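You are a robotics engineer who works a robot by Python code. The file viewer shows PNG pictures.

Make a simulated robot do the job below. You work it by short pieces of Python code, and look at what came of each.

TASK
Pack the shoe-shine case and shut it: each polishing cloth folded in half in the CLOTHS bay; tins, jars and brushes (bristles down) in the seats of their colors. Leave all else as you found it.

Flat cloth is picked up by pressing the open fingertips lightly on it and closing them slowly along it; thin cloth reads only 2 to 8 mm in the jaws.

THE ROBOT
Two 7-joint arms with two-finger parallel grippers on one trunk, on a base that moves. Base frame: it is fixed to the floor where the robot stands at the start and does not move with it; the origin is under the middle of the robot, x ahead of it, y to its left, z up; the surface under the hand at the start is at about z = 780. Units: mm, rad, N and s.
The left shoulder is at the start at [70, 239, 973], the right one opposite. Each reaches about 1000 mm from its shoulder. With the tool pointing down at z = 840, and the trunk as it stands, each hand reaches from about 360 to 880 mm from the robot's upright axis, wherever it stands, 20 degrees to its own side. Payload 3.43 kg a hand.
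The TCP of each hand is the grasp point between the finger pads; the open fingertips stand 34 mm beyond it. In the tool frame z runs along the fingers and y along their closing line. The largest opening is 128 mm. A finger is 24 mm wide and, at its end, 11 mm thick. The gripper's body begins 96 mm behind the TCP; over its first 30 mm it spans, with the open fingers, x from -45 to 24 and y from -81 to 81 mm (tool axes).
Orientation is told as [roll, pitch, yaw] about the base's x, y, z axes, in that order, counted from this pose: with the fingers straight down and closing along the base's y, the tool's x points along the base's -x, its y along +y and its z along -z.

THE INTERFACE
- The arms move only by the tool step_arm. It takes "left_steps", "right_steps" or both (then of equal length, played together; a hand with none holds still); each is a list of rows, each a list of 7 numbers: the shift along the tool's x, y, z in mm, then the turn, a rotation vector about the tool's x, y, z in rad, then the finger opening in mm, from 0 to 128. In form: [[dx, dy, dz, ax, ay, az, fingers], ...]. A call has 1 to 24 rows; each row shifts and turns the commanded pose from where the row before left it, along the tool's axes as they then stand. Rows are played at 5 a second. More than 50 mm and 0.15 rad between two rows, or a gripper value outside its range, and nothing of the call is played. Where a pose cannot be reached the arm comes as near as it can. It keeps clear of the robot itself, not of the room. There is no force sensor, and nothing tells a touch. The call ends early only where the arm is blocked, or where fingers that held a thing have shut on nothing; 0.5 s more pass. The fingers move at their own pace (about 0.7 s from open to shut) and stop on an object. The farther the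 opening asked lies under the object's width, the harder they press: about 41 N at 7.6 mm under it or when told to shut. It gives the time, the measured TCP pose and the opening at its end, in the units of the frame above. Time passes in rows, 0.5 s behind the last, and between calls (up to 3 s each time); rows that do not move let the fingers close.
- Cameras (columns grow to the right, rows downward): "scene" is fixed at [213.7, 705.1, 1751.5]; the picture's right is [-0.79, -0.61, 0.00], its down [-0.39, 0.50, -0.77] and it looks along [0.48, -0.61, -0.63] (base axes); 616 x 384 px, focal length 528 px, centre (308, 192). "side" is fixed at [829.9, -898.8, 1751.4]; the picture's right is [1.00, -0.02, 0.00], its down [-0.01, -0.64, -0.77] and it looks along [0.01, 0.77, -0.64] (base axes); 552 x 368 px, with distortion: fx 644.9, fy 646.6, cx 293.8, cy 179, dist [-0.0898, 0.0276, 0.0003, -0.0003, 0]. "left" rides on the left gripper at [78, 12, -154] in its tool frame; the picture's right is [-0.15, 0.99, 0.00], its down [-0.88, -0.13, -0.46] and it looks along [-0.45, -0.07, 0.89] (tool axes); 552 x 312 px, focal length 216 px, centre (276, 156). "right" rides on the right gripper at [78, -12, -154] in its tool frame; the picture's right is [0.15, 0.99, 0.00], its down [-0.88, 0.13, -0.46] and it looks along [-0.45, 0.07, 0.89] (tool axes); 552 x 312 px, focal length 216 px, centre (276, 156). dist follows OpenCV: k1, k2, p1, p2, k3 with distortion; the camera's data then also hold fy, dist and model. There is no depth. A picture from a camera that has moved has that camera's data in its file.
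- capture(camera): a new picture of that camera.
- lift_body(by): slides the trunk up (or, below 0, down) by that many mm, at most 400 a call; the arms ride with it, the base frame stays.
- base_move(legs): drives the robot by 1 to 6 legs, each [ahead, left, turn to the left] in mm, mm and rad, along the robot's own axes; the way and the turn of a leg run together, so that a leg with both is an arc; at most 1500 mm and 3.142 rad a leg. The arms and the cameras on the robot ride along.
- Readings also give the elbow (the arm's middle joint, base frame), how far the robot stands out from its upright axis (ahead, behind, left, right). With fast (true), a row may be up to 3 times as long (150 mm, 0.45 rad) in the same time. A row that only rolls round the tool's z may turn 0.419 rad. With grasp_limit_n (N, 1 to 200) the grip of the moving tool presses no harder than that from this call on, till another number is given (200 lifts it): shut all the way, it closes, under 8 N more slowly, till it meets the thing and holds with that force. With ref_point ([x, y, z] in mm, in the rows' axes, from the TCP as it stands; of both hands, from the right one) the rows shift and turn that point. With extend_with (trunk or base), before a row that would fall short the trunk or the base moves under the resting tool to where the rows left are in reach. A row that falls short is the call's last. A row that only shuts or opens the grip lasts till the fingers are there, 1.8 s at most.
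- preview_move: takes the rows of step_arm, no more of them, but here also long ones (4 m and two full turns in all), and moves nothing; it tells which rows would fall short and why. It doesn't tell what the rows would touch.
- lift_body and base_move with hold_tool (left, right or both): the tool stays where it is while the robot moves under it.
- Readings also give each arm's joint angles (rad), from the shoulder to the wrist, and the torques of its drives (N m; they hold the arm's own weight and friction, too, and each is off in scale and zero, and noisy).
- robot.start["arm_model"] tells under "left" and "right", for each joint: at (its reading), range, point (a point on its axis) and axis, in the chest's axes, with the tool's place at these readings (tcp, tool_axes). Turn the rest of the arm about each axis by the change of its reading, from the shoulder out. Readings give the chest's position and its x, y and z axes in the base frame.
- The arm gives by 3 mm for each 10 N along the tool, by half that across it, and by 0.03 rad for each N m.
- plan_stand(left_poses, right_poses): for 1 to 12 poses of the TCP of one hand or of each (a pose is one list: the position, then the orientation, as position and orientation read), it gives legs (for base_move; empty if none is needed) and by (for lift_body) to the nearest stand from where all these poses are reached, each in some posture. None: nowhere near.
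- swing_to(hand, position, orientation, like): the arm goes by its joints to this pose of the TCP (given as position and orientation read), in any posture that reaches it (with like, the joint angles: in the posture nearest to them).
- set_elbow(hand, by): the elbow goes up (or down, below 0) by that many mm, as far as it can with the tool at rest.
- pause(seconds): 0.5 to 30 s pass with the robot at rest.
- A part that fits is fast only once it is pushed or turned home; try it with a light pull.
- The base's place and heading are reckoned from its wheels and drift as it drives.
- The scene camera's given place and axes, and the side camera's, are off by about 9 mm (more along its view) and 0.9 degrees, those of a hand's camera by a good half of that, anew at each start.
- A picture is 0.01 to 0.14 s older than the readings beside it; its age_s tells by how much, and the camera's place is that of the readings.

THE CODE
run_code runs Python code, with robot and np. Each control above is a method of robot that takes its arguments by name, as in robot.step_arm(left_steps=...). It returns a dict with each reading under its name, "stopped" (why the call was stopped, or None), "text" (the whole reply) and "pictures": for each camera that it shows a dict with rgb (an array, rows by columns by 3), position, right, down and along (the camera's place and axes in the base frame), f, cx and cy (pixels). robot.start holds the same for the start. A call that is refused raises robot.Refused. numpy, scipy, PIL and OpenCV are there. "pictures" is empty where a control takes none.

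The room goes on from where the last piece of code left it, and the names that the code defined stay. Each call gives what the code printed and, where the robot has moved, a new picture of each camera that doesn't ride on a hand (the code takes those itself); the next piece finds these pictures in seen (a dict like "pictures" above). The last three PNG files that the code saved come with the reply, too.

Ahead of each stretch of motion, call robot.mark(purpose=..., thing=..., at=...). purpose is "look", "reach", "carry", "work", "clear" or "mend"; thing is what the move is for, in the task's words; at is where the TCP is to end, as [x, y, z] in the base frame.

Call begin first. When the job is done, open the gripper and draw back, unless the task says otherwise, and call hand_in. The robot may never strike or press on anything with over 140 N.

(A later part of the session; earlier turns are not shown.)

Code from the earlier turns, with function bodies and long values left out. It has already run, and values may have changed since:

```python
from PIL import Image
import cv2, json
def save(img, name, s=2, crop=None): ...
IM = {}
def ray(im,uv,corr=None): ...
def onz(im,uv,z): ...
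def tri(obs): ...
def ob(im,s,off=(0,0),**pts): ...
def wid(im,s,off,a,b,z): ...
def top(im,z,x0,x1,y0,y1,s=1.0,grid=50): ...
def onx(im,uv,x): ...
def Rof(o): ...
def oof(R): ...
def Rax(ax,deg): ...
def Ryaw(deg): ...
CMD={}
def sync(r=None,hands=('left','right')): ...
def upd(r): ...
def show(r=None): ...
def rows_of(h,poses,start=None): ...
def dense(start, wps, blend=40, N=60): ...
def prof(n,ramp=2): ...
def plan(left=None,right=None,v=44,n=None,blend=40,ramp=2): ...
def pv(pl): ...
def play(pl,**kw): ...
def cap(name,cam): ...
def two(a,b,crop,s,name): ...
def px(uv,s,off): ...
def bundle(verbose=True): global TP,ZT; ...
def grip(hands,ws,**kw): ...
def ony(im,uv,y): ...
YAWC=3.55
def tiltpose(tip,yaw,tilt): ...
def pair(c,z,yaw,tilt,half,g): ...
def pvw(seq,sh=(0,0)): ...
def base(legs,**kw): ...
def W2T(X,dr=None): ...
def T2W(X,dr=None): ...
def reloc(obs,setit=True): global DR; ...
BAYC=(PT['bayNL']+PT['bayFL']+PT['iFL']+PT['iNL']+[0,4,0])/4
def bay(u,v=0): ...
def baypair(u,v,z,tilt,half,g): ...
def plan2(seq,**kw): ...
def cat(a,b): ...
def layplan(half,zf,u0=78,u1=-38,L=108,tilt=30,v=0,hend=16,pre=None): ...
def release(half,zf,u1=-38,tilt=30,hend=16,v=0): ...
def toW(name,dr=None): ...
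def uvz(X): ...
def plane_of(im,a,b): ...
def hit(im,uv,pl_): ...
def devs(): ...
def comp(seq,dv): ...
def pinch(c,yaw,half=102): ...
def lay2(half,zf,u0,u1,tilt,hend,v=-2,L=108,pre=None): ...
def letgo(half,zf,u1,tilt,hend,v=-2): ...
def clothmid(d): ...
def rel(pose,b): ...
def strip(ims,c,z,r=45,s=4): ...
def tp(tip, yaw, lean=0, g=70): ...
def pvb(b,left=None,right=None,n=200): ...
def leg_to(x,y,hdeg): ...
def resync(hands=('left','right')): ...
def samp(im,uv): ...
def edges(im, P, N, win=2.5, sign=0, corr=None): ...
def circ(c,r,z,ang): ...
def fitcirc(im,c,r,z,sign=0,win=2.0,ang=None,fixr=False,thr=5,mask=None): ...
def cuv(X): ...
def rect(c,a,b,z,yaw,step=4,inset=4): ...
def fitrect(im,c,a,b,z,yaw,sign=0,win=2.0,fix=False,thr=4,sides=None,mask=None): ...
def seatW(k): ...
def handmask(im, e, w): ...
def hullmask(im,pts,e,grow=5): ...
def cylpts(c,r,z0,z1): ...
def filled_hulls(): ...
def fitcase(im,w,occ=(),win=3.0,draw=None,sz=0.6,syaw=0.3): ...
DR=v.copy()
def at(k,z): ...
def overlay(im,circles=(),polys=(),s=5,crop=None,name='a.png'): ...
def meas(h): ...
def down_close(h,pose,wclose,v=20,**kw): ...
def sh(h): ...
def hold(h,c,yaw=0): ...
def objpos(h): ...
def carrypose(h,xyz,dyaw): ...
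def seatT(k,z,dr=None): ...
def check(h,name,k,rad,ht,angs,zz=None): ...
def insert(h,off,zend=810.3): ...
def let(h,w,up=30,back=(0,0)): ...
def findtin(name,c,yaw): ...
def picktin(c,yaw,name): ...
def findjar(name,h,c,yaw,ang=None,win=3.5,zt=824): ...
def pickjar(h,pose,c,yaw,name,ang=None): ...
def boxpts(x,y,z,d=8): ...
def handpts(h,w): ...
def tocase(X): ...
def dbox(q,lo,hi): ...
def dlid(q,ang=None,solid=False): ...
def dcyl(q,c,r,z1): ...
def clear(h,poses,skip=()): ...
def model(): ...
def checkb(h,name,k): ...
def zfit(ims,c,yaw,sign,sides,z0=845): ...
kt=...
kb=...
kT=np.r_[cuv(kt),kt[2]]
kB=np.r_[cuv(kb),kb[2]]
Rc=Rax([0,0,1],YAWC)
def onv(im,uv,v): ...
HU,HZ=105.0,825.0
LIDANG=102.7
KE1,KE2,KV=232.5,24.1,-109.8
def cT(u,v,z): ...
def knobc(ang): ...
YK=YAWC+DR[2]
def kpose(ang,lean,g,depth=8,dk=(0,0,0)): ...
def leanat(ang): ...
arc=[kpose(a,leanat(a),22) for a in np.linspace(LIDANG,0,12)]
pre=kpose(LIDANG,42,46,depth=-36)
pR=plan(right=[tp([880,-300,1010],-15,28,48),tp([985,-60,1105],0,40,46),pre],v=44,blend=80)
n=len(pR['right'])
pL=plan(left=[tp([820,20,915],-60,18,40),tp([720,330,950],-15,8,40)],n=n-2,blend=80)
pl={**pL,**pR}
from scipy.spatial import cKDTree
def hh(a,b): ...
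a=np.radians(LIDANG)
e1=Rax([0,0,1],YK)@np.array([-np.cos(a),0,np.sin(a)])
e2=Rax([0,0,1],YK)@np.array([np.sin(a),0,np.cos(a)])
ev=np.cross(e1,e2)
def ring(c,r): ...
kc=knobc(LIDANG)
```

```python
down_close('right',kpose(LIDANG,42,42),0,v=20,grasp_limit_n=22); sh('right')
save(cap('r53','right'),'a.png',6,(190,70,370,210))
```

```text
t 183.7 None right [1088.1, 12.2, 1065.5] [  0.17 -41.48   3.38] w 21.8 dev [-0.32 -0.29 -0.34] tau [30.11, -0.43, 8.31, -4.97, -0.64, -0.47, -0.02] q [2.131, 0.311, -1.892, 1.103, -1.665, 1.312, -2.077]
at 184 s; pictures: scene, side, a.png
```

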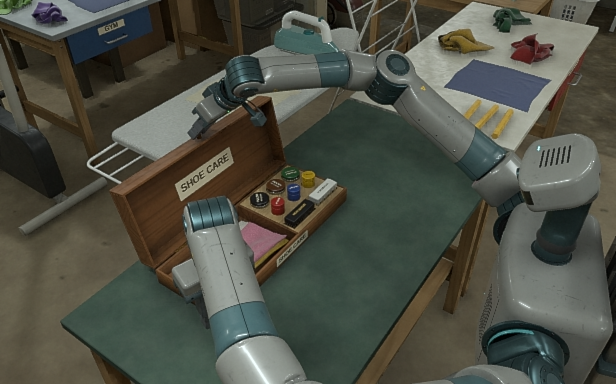

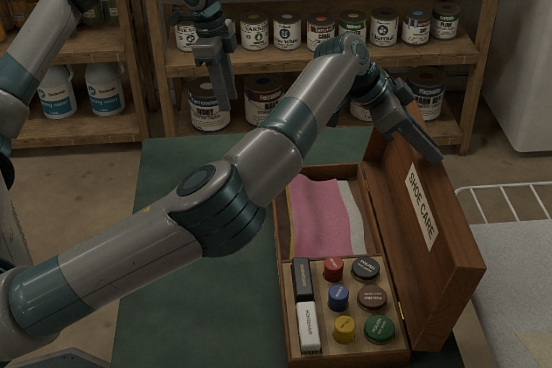

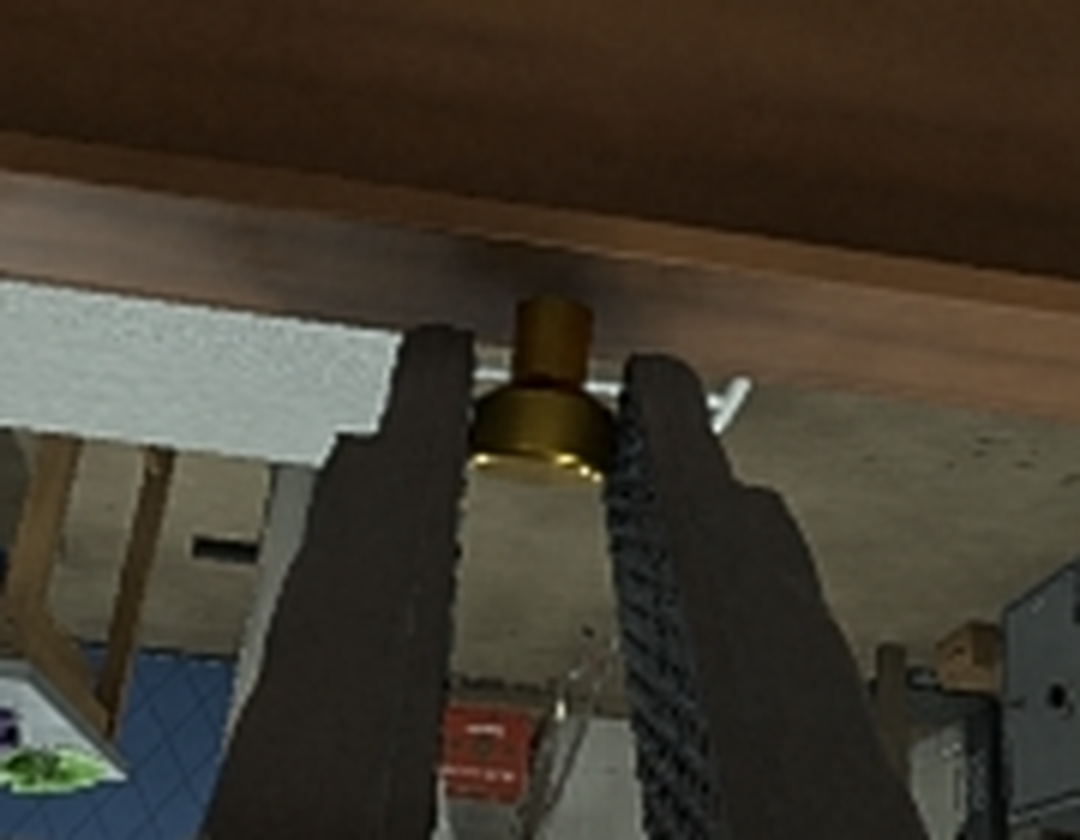

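```python
robot.mark(purpose='work',thing='lid of the shoe-shine case',at=[787,-6,872])
def arcplay(a0,a1,n,ramp=2,**kw):
    u=prof(n,ramp)[0]; return play({'right':[kpose(a0+(a1-a0)*x,leanat(a0+(a1-a0)*x),0) for x in u]},**kw)
arcplay(LIDANG,62,8); sh('right')
save(cap('r54','right'),'a.png',6,(190,70,370,210))
```

```text
t 185.9 None right [928.9, 2.1, 1060.8] [  0.29 -35.92   3.32] w 21.8 dev [ 0.72 -0.43 -1.71] tau [30.62, -0.86, 12.83, -5.63, -0.94, -0.28, 0.09] q [2.279, 0.426, -1.85, 1.618, -1.557, 1.473, -1.728]
at 186 s; pictures: scene, side, a.png
```

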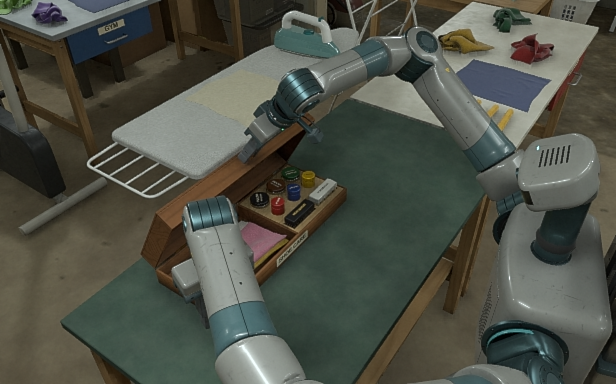

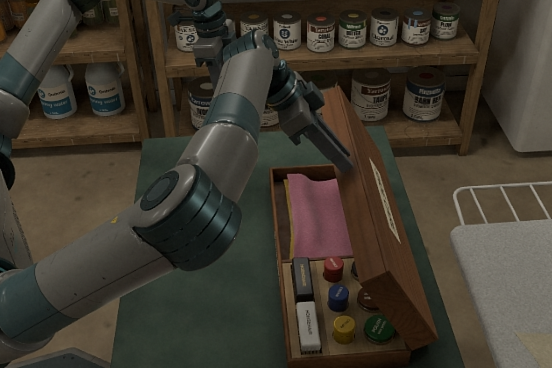

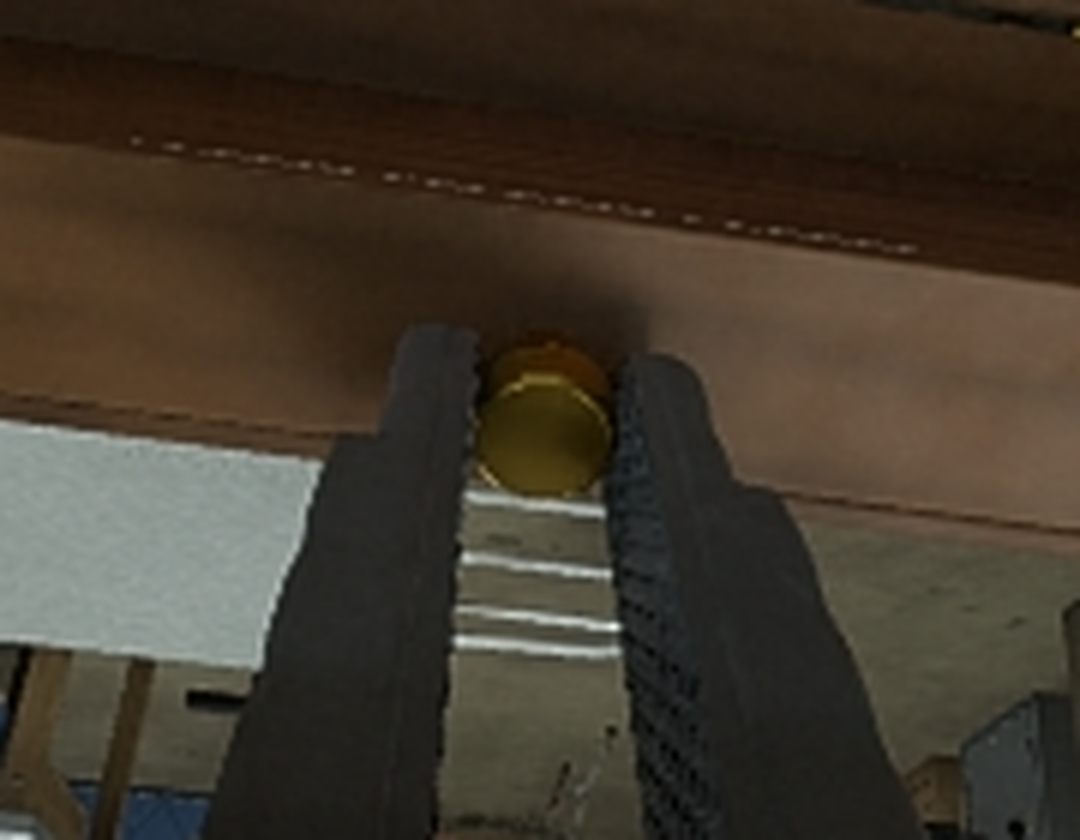

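```python
angs=[59.5,55,49,42.5,36,29.5,23,17,12,8,5,2.7,1,-0.2]
play({'right':[kpose(a,leanat(max(a,0)),0) for a in angs]},grasp_limit_n=30); sh('right')
save(cap('r55','right'),'a.png',2.5); save(cap('si55','side'),'b.png',5,(250,140,440,368))
```

```text
t 189.0 None right [790.0, -6.7, 878.7] [  0.63 -29.11   3.32] w 21.8 dev [ 3.02 -0.45  7.46] tau [17.43, -4.42, 9.05, 1.93, 3.92, -1.91, -0.02] q [2.154, 0.428, -1.916, 2.15, -1.658, 1.395, -1.171]
at 189 s; pictures: scene, side, a.png, b.png
```

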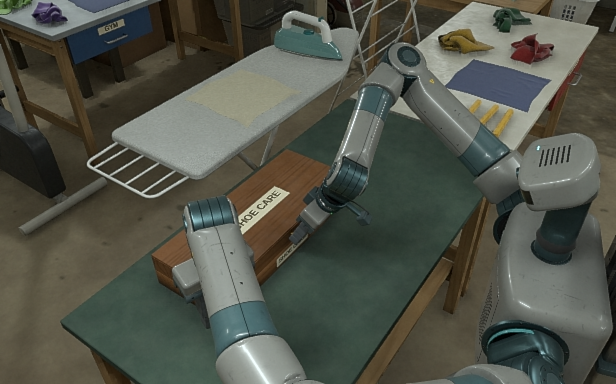

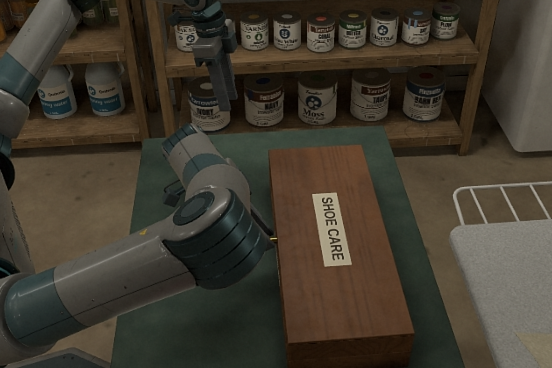

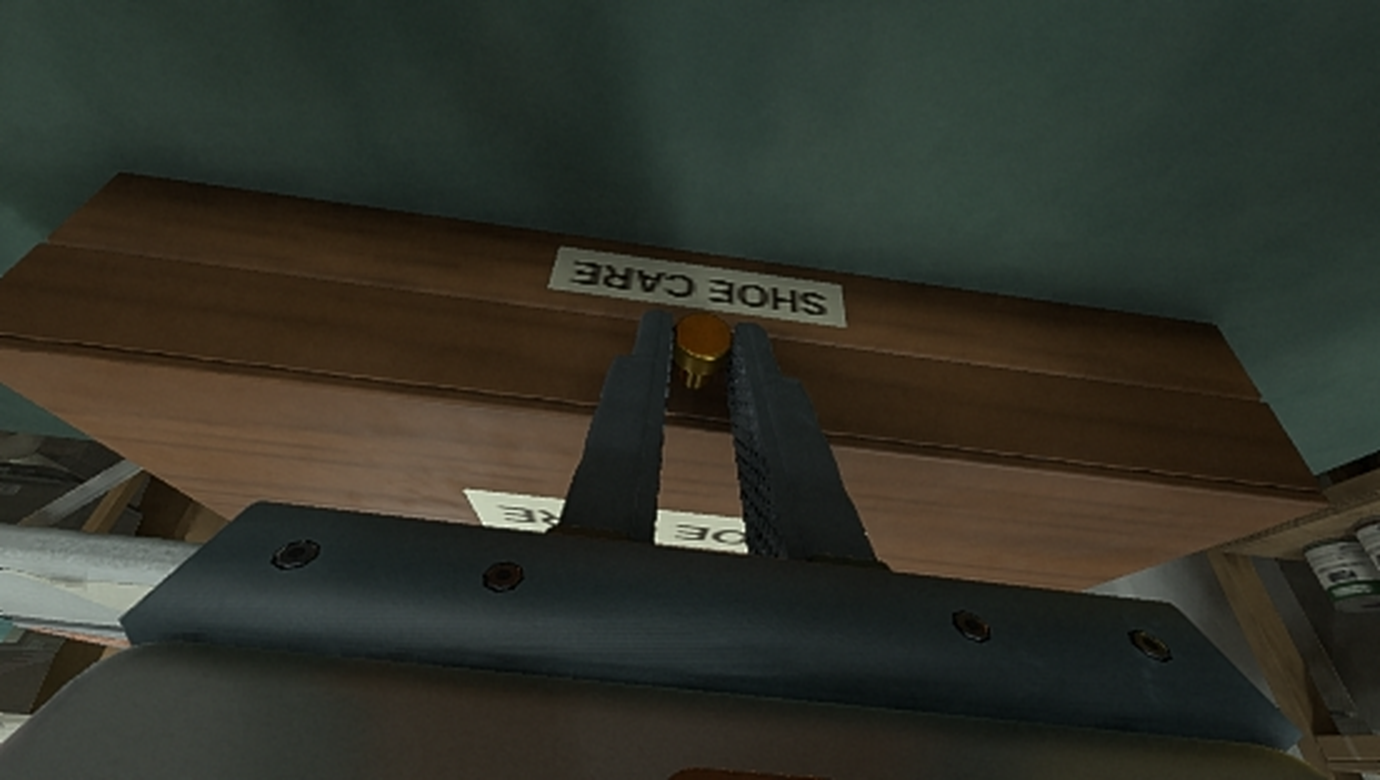

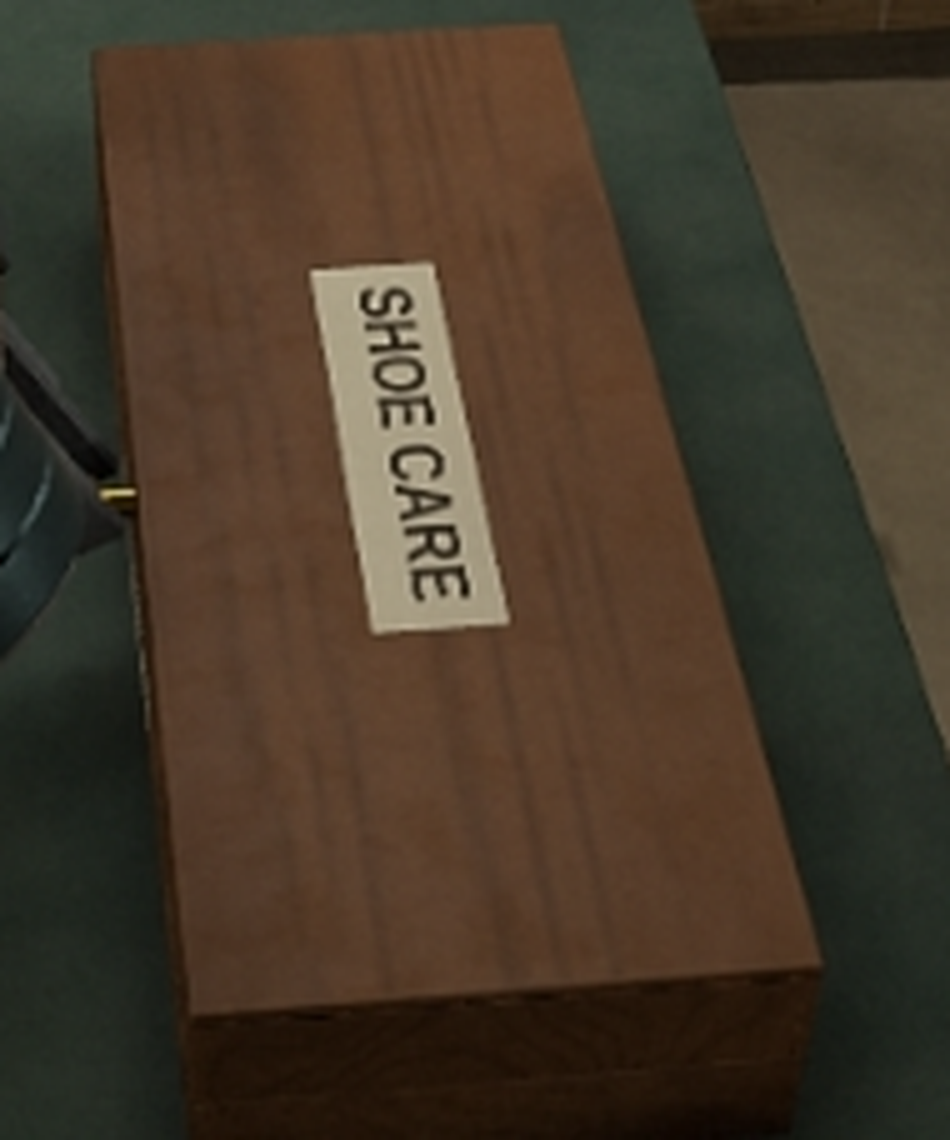

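```python
print(CMD['right'])
show()
```

```text
[array([786.98,  -6.25, 871.24]), array([[-0.88, -0.06,  0.47],
       [-0.05,  1.  ,  0.03],
       [-0.47,  0.  , -0.88]]), 0]
t 189.0 stopped None base [226.6, -102.6, 0.344] chest [231.7, -101.5, 973.7]
  left [714.3, 330.2, 982.3] [ -0.11  -8.42 -15.01] w 38.7 dev [-1.13 -1.02 -1.37] q [2.236, 0.749, -1.888, 1.703, 2.016, -1.518, 0.295] tau [23.28, -8.23, 11.56, -5.37, -0.02, 0.32, 0.23] elb [377.0, 490.0, 1173.0]
  right [790.0, -6.7, 878.7] [  0.63 -29.11   3.32] w 21.8 dev [ 3.02 -0.45  7.46] q [2.154, 0.428, -1.916, 2.15, -1.658, 1.395, -1.171] tau [17.43, -4.42, 9.05, 1.93, 3.92, -1.91, -0.02] elb [746.0, -332.0, 1186.0]
at 189 s; pictures: none, as the robot has not moved
```

```python
a=cap('f0s','side'); save(a,'a.png',2)
b=cap('f0c','scene'); save(b,'b.png',2)
c=cap('f0r','right'); save(c,'c.png',2)
```

```text
at 189 s; pictures: a.png, b.png, c.png
```

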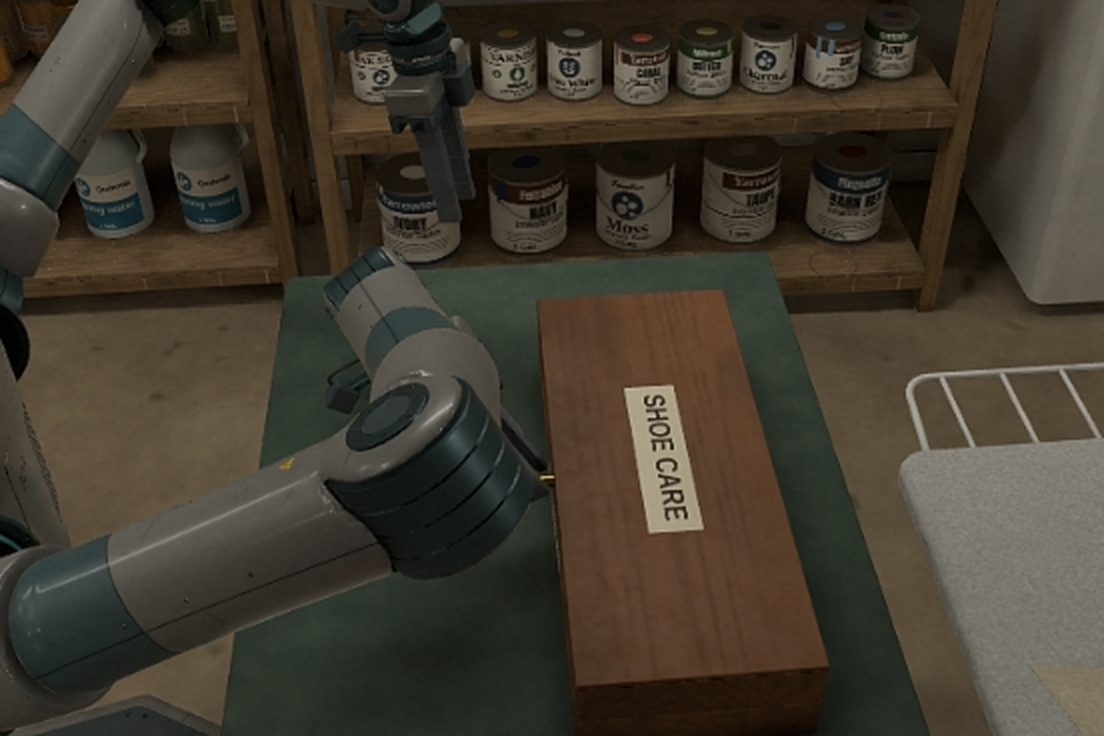

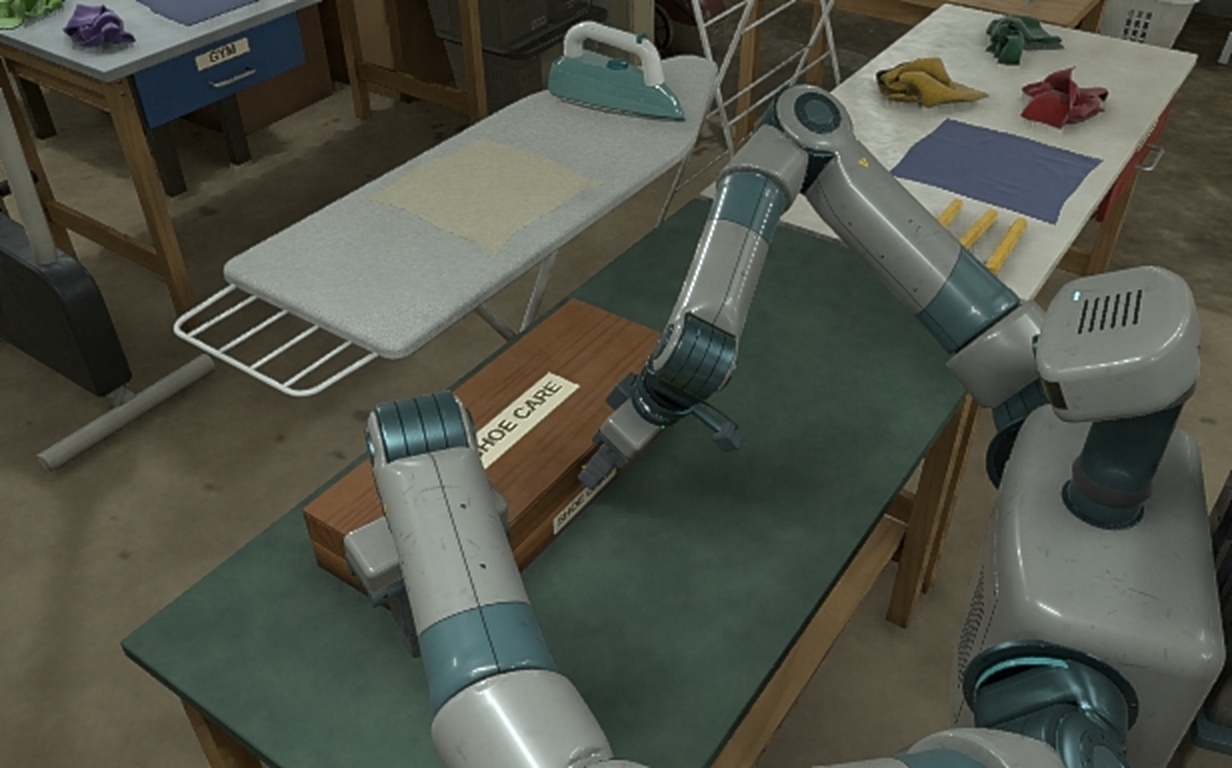

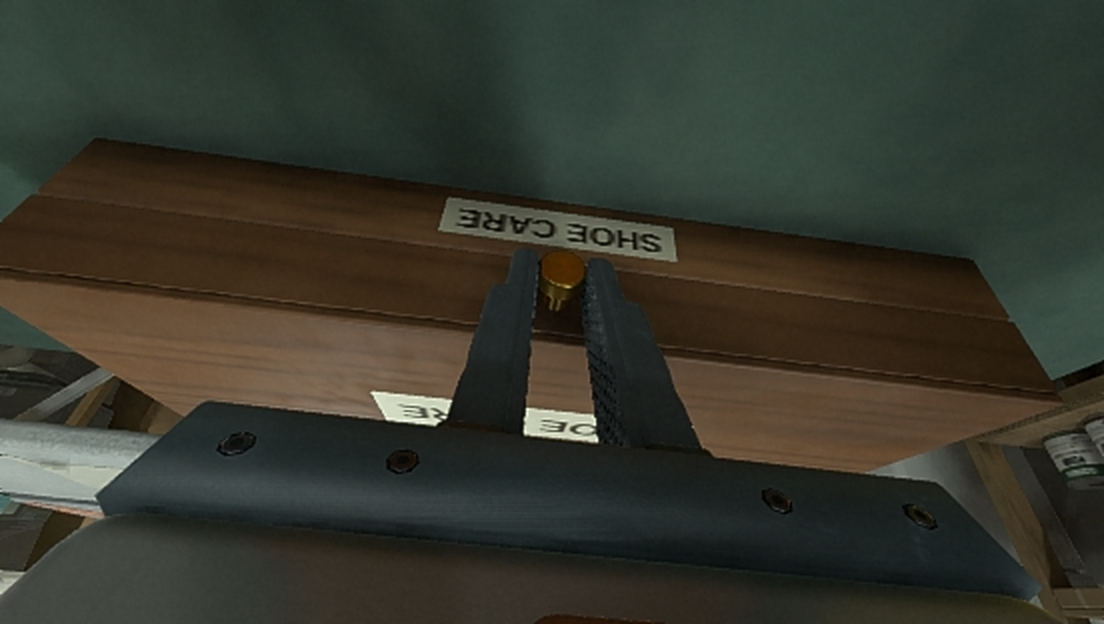

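```python
p,R,g=CMD['right']
p1=p+np.array([2.5,0,6.0])
p2=p1-60*R[:,2]
pend=np.array([705.,-45.,985.])
robot.mark(purpose='clear',thing='lid of the shoe-shine case',at=[float(x) for x in pend])
op={'right':[(p1,R,0),(p1,R,52)]}
old=[p.copy(),R,g]
CMD['right']=[p1,R,52]
pl=plan(right=[(p2,R,52),(pend,R,52)],v=30,blend=30,ramp=2)
CMD['right']=old
full=cat(op,pl)
print(len(full['right']))
print(pv(full))
r=play(full)
show()
```

```text
9
9 rows: every row is in reach
{'stopped': None, 'text': 'every row is in reach', 'every row is in reach': '', 'pictures': {}}
t 191.6 stopped None base [226.6, -102.5, 0.344] chest [230.5, -101.1, 972.9]
  left [714.1, 331.0, 982.2] [ -0.11  -8.42 -15.01] w 38.7 dev [-1.33 -0.22 -1.47] q [2.234, 0.745, -1.888, 1.696, 2.018, -1.52, 0.291] tau [23.02, -6.84, 11.81, -3.74, -0.08, 0.29, 0.05] elb [378.0, 489.0, 1172.0]
  right [703.7, -45.0, 986.7] [  0.23 -27.9    3.38] w 51.5 dev [-1.3  0.   1.7] q [2.388, 0.478, -1.752, 2.244, -1.323, 1.496, -1.178] tau [19.23, 0.14, 7.54, -6.35, -0.35, 0.29, -0.12] elb [689.0, -372.0, 1257.0]
at 192 s; pictures: scene, side
```

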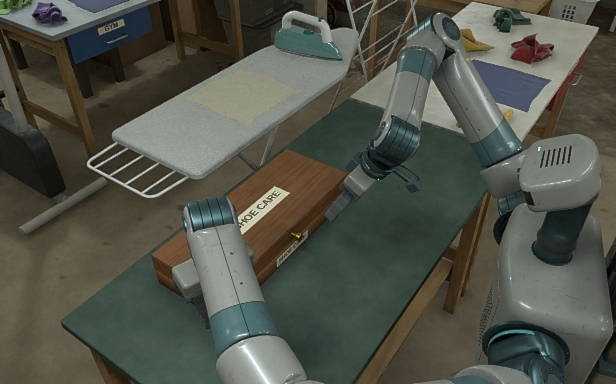

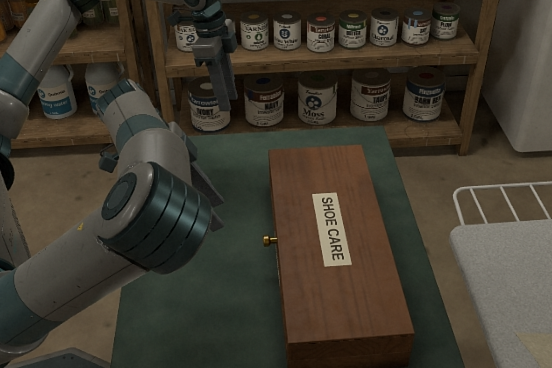

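```python
a2=cap('f1s','side'); 
A=np.concatenate([a[300:368,270:430],a2[300:368,270:430]],0); save(A,'a.png',6)
c2=cap('f1r','right'); save(c2,'b.png',2.5)
d2=cap('f1l','left'); save(d2,'c.png',2.5)
```

```text
at 192 s; pictures: a.png, b.png, c.png
```

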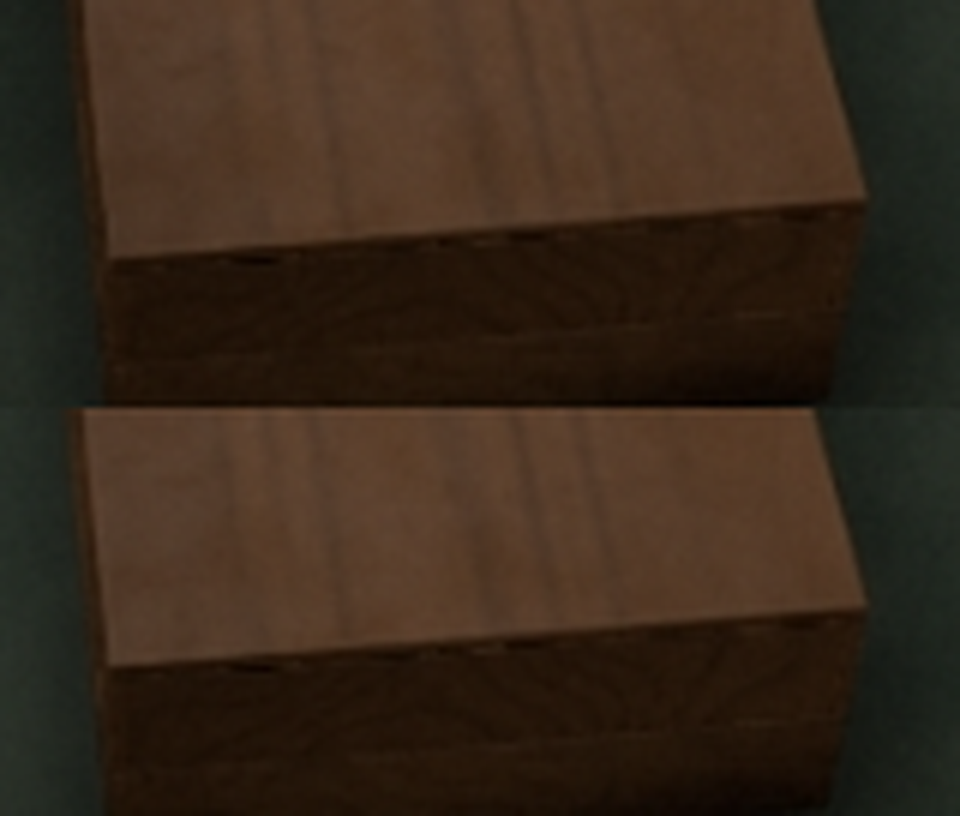

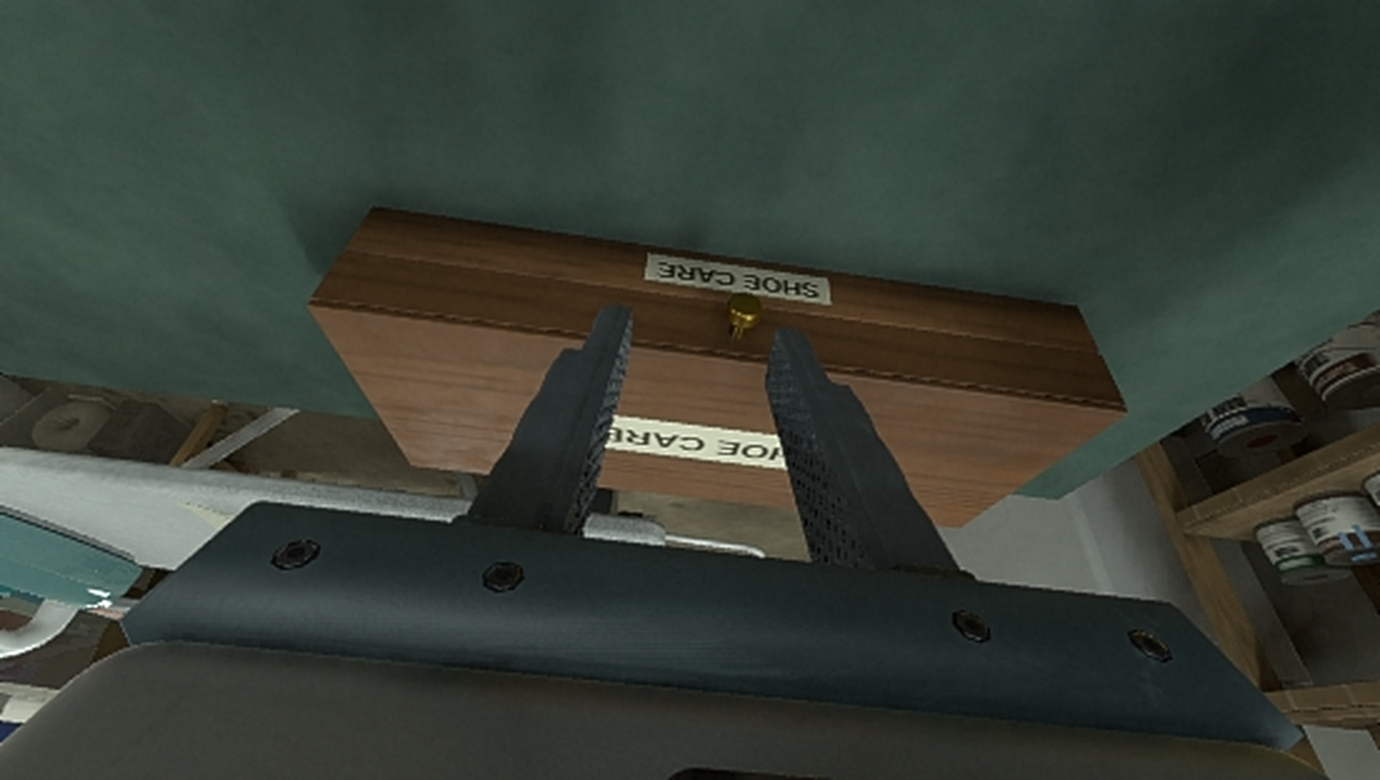

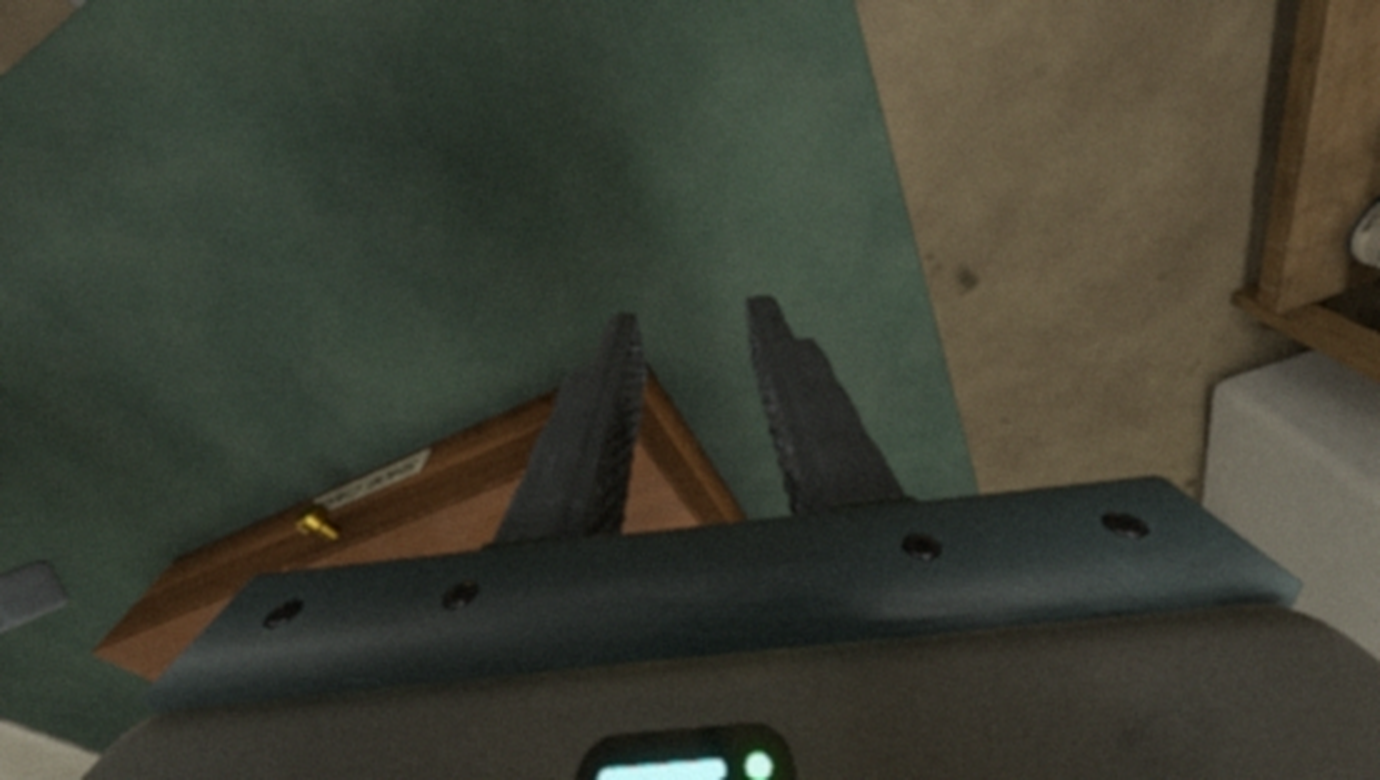

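Request:
hand_in()

```text
Handed in.
```

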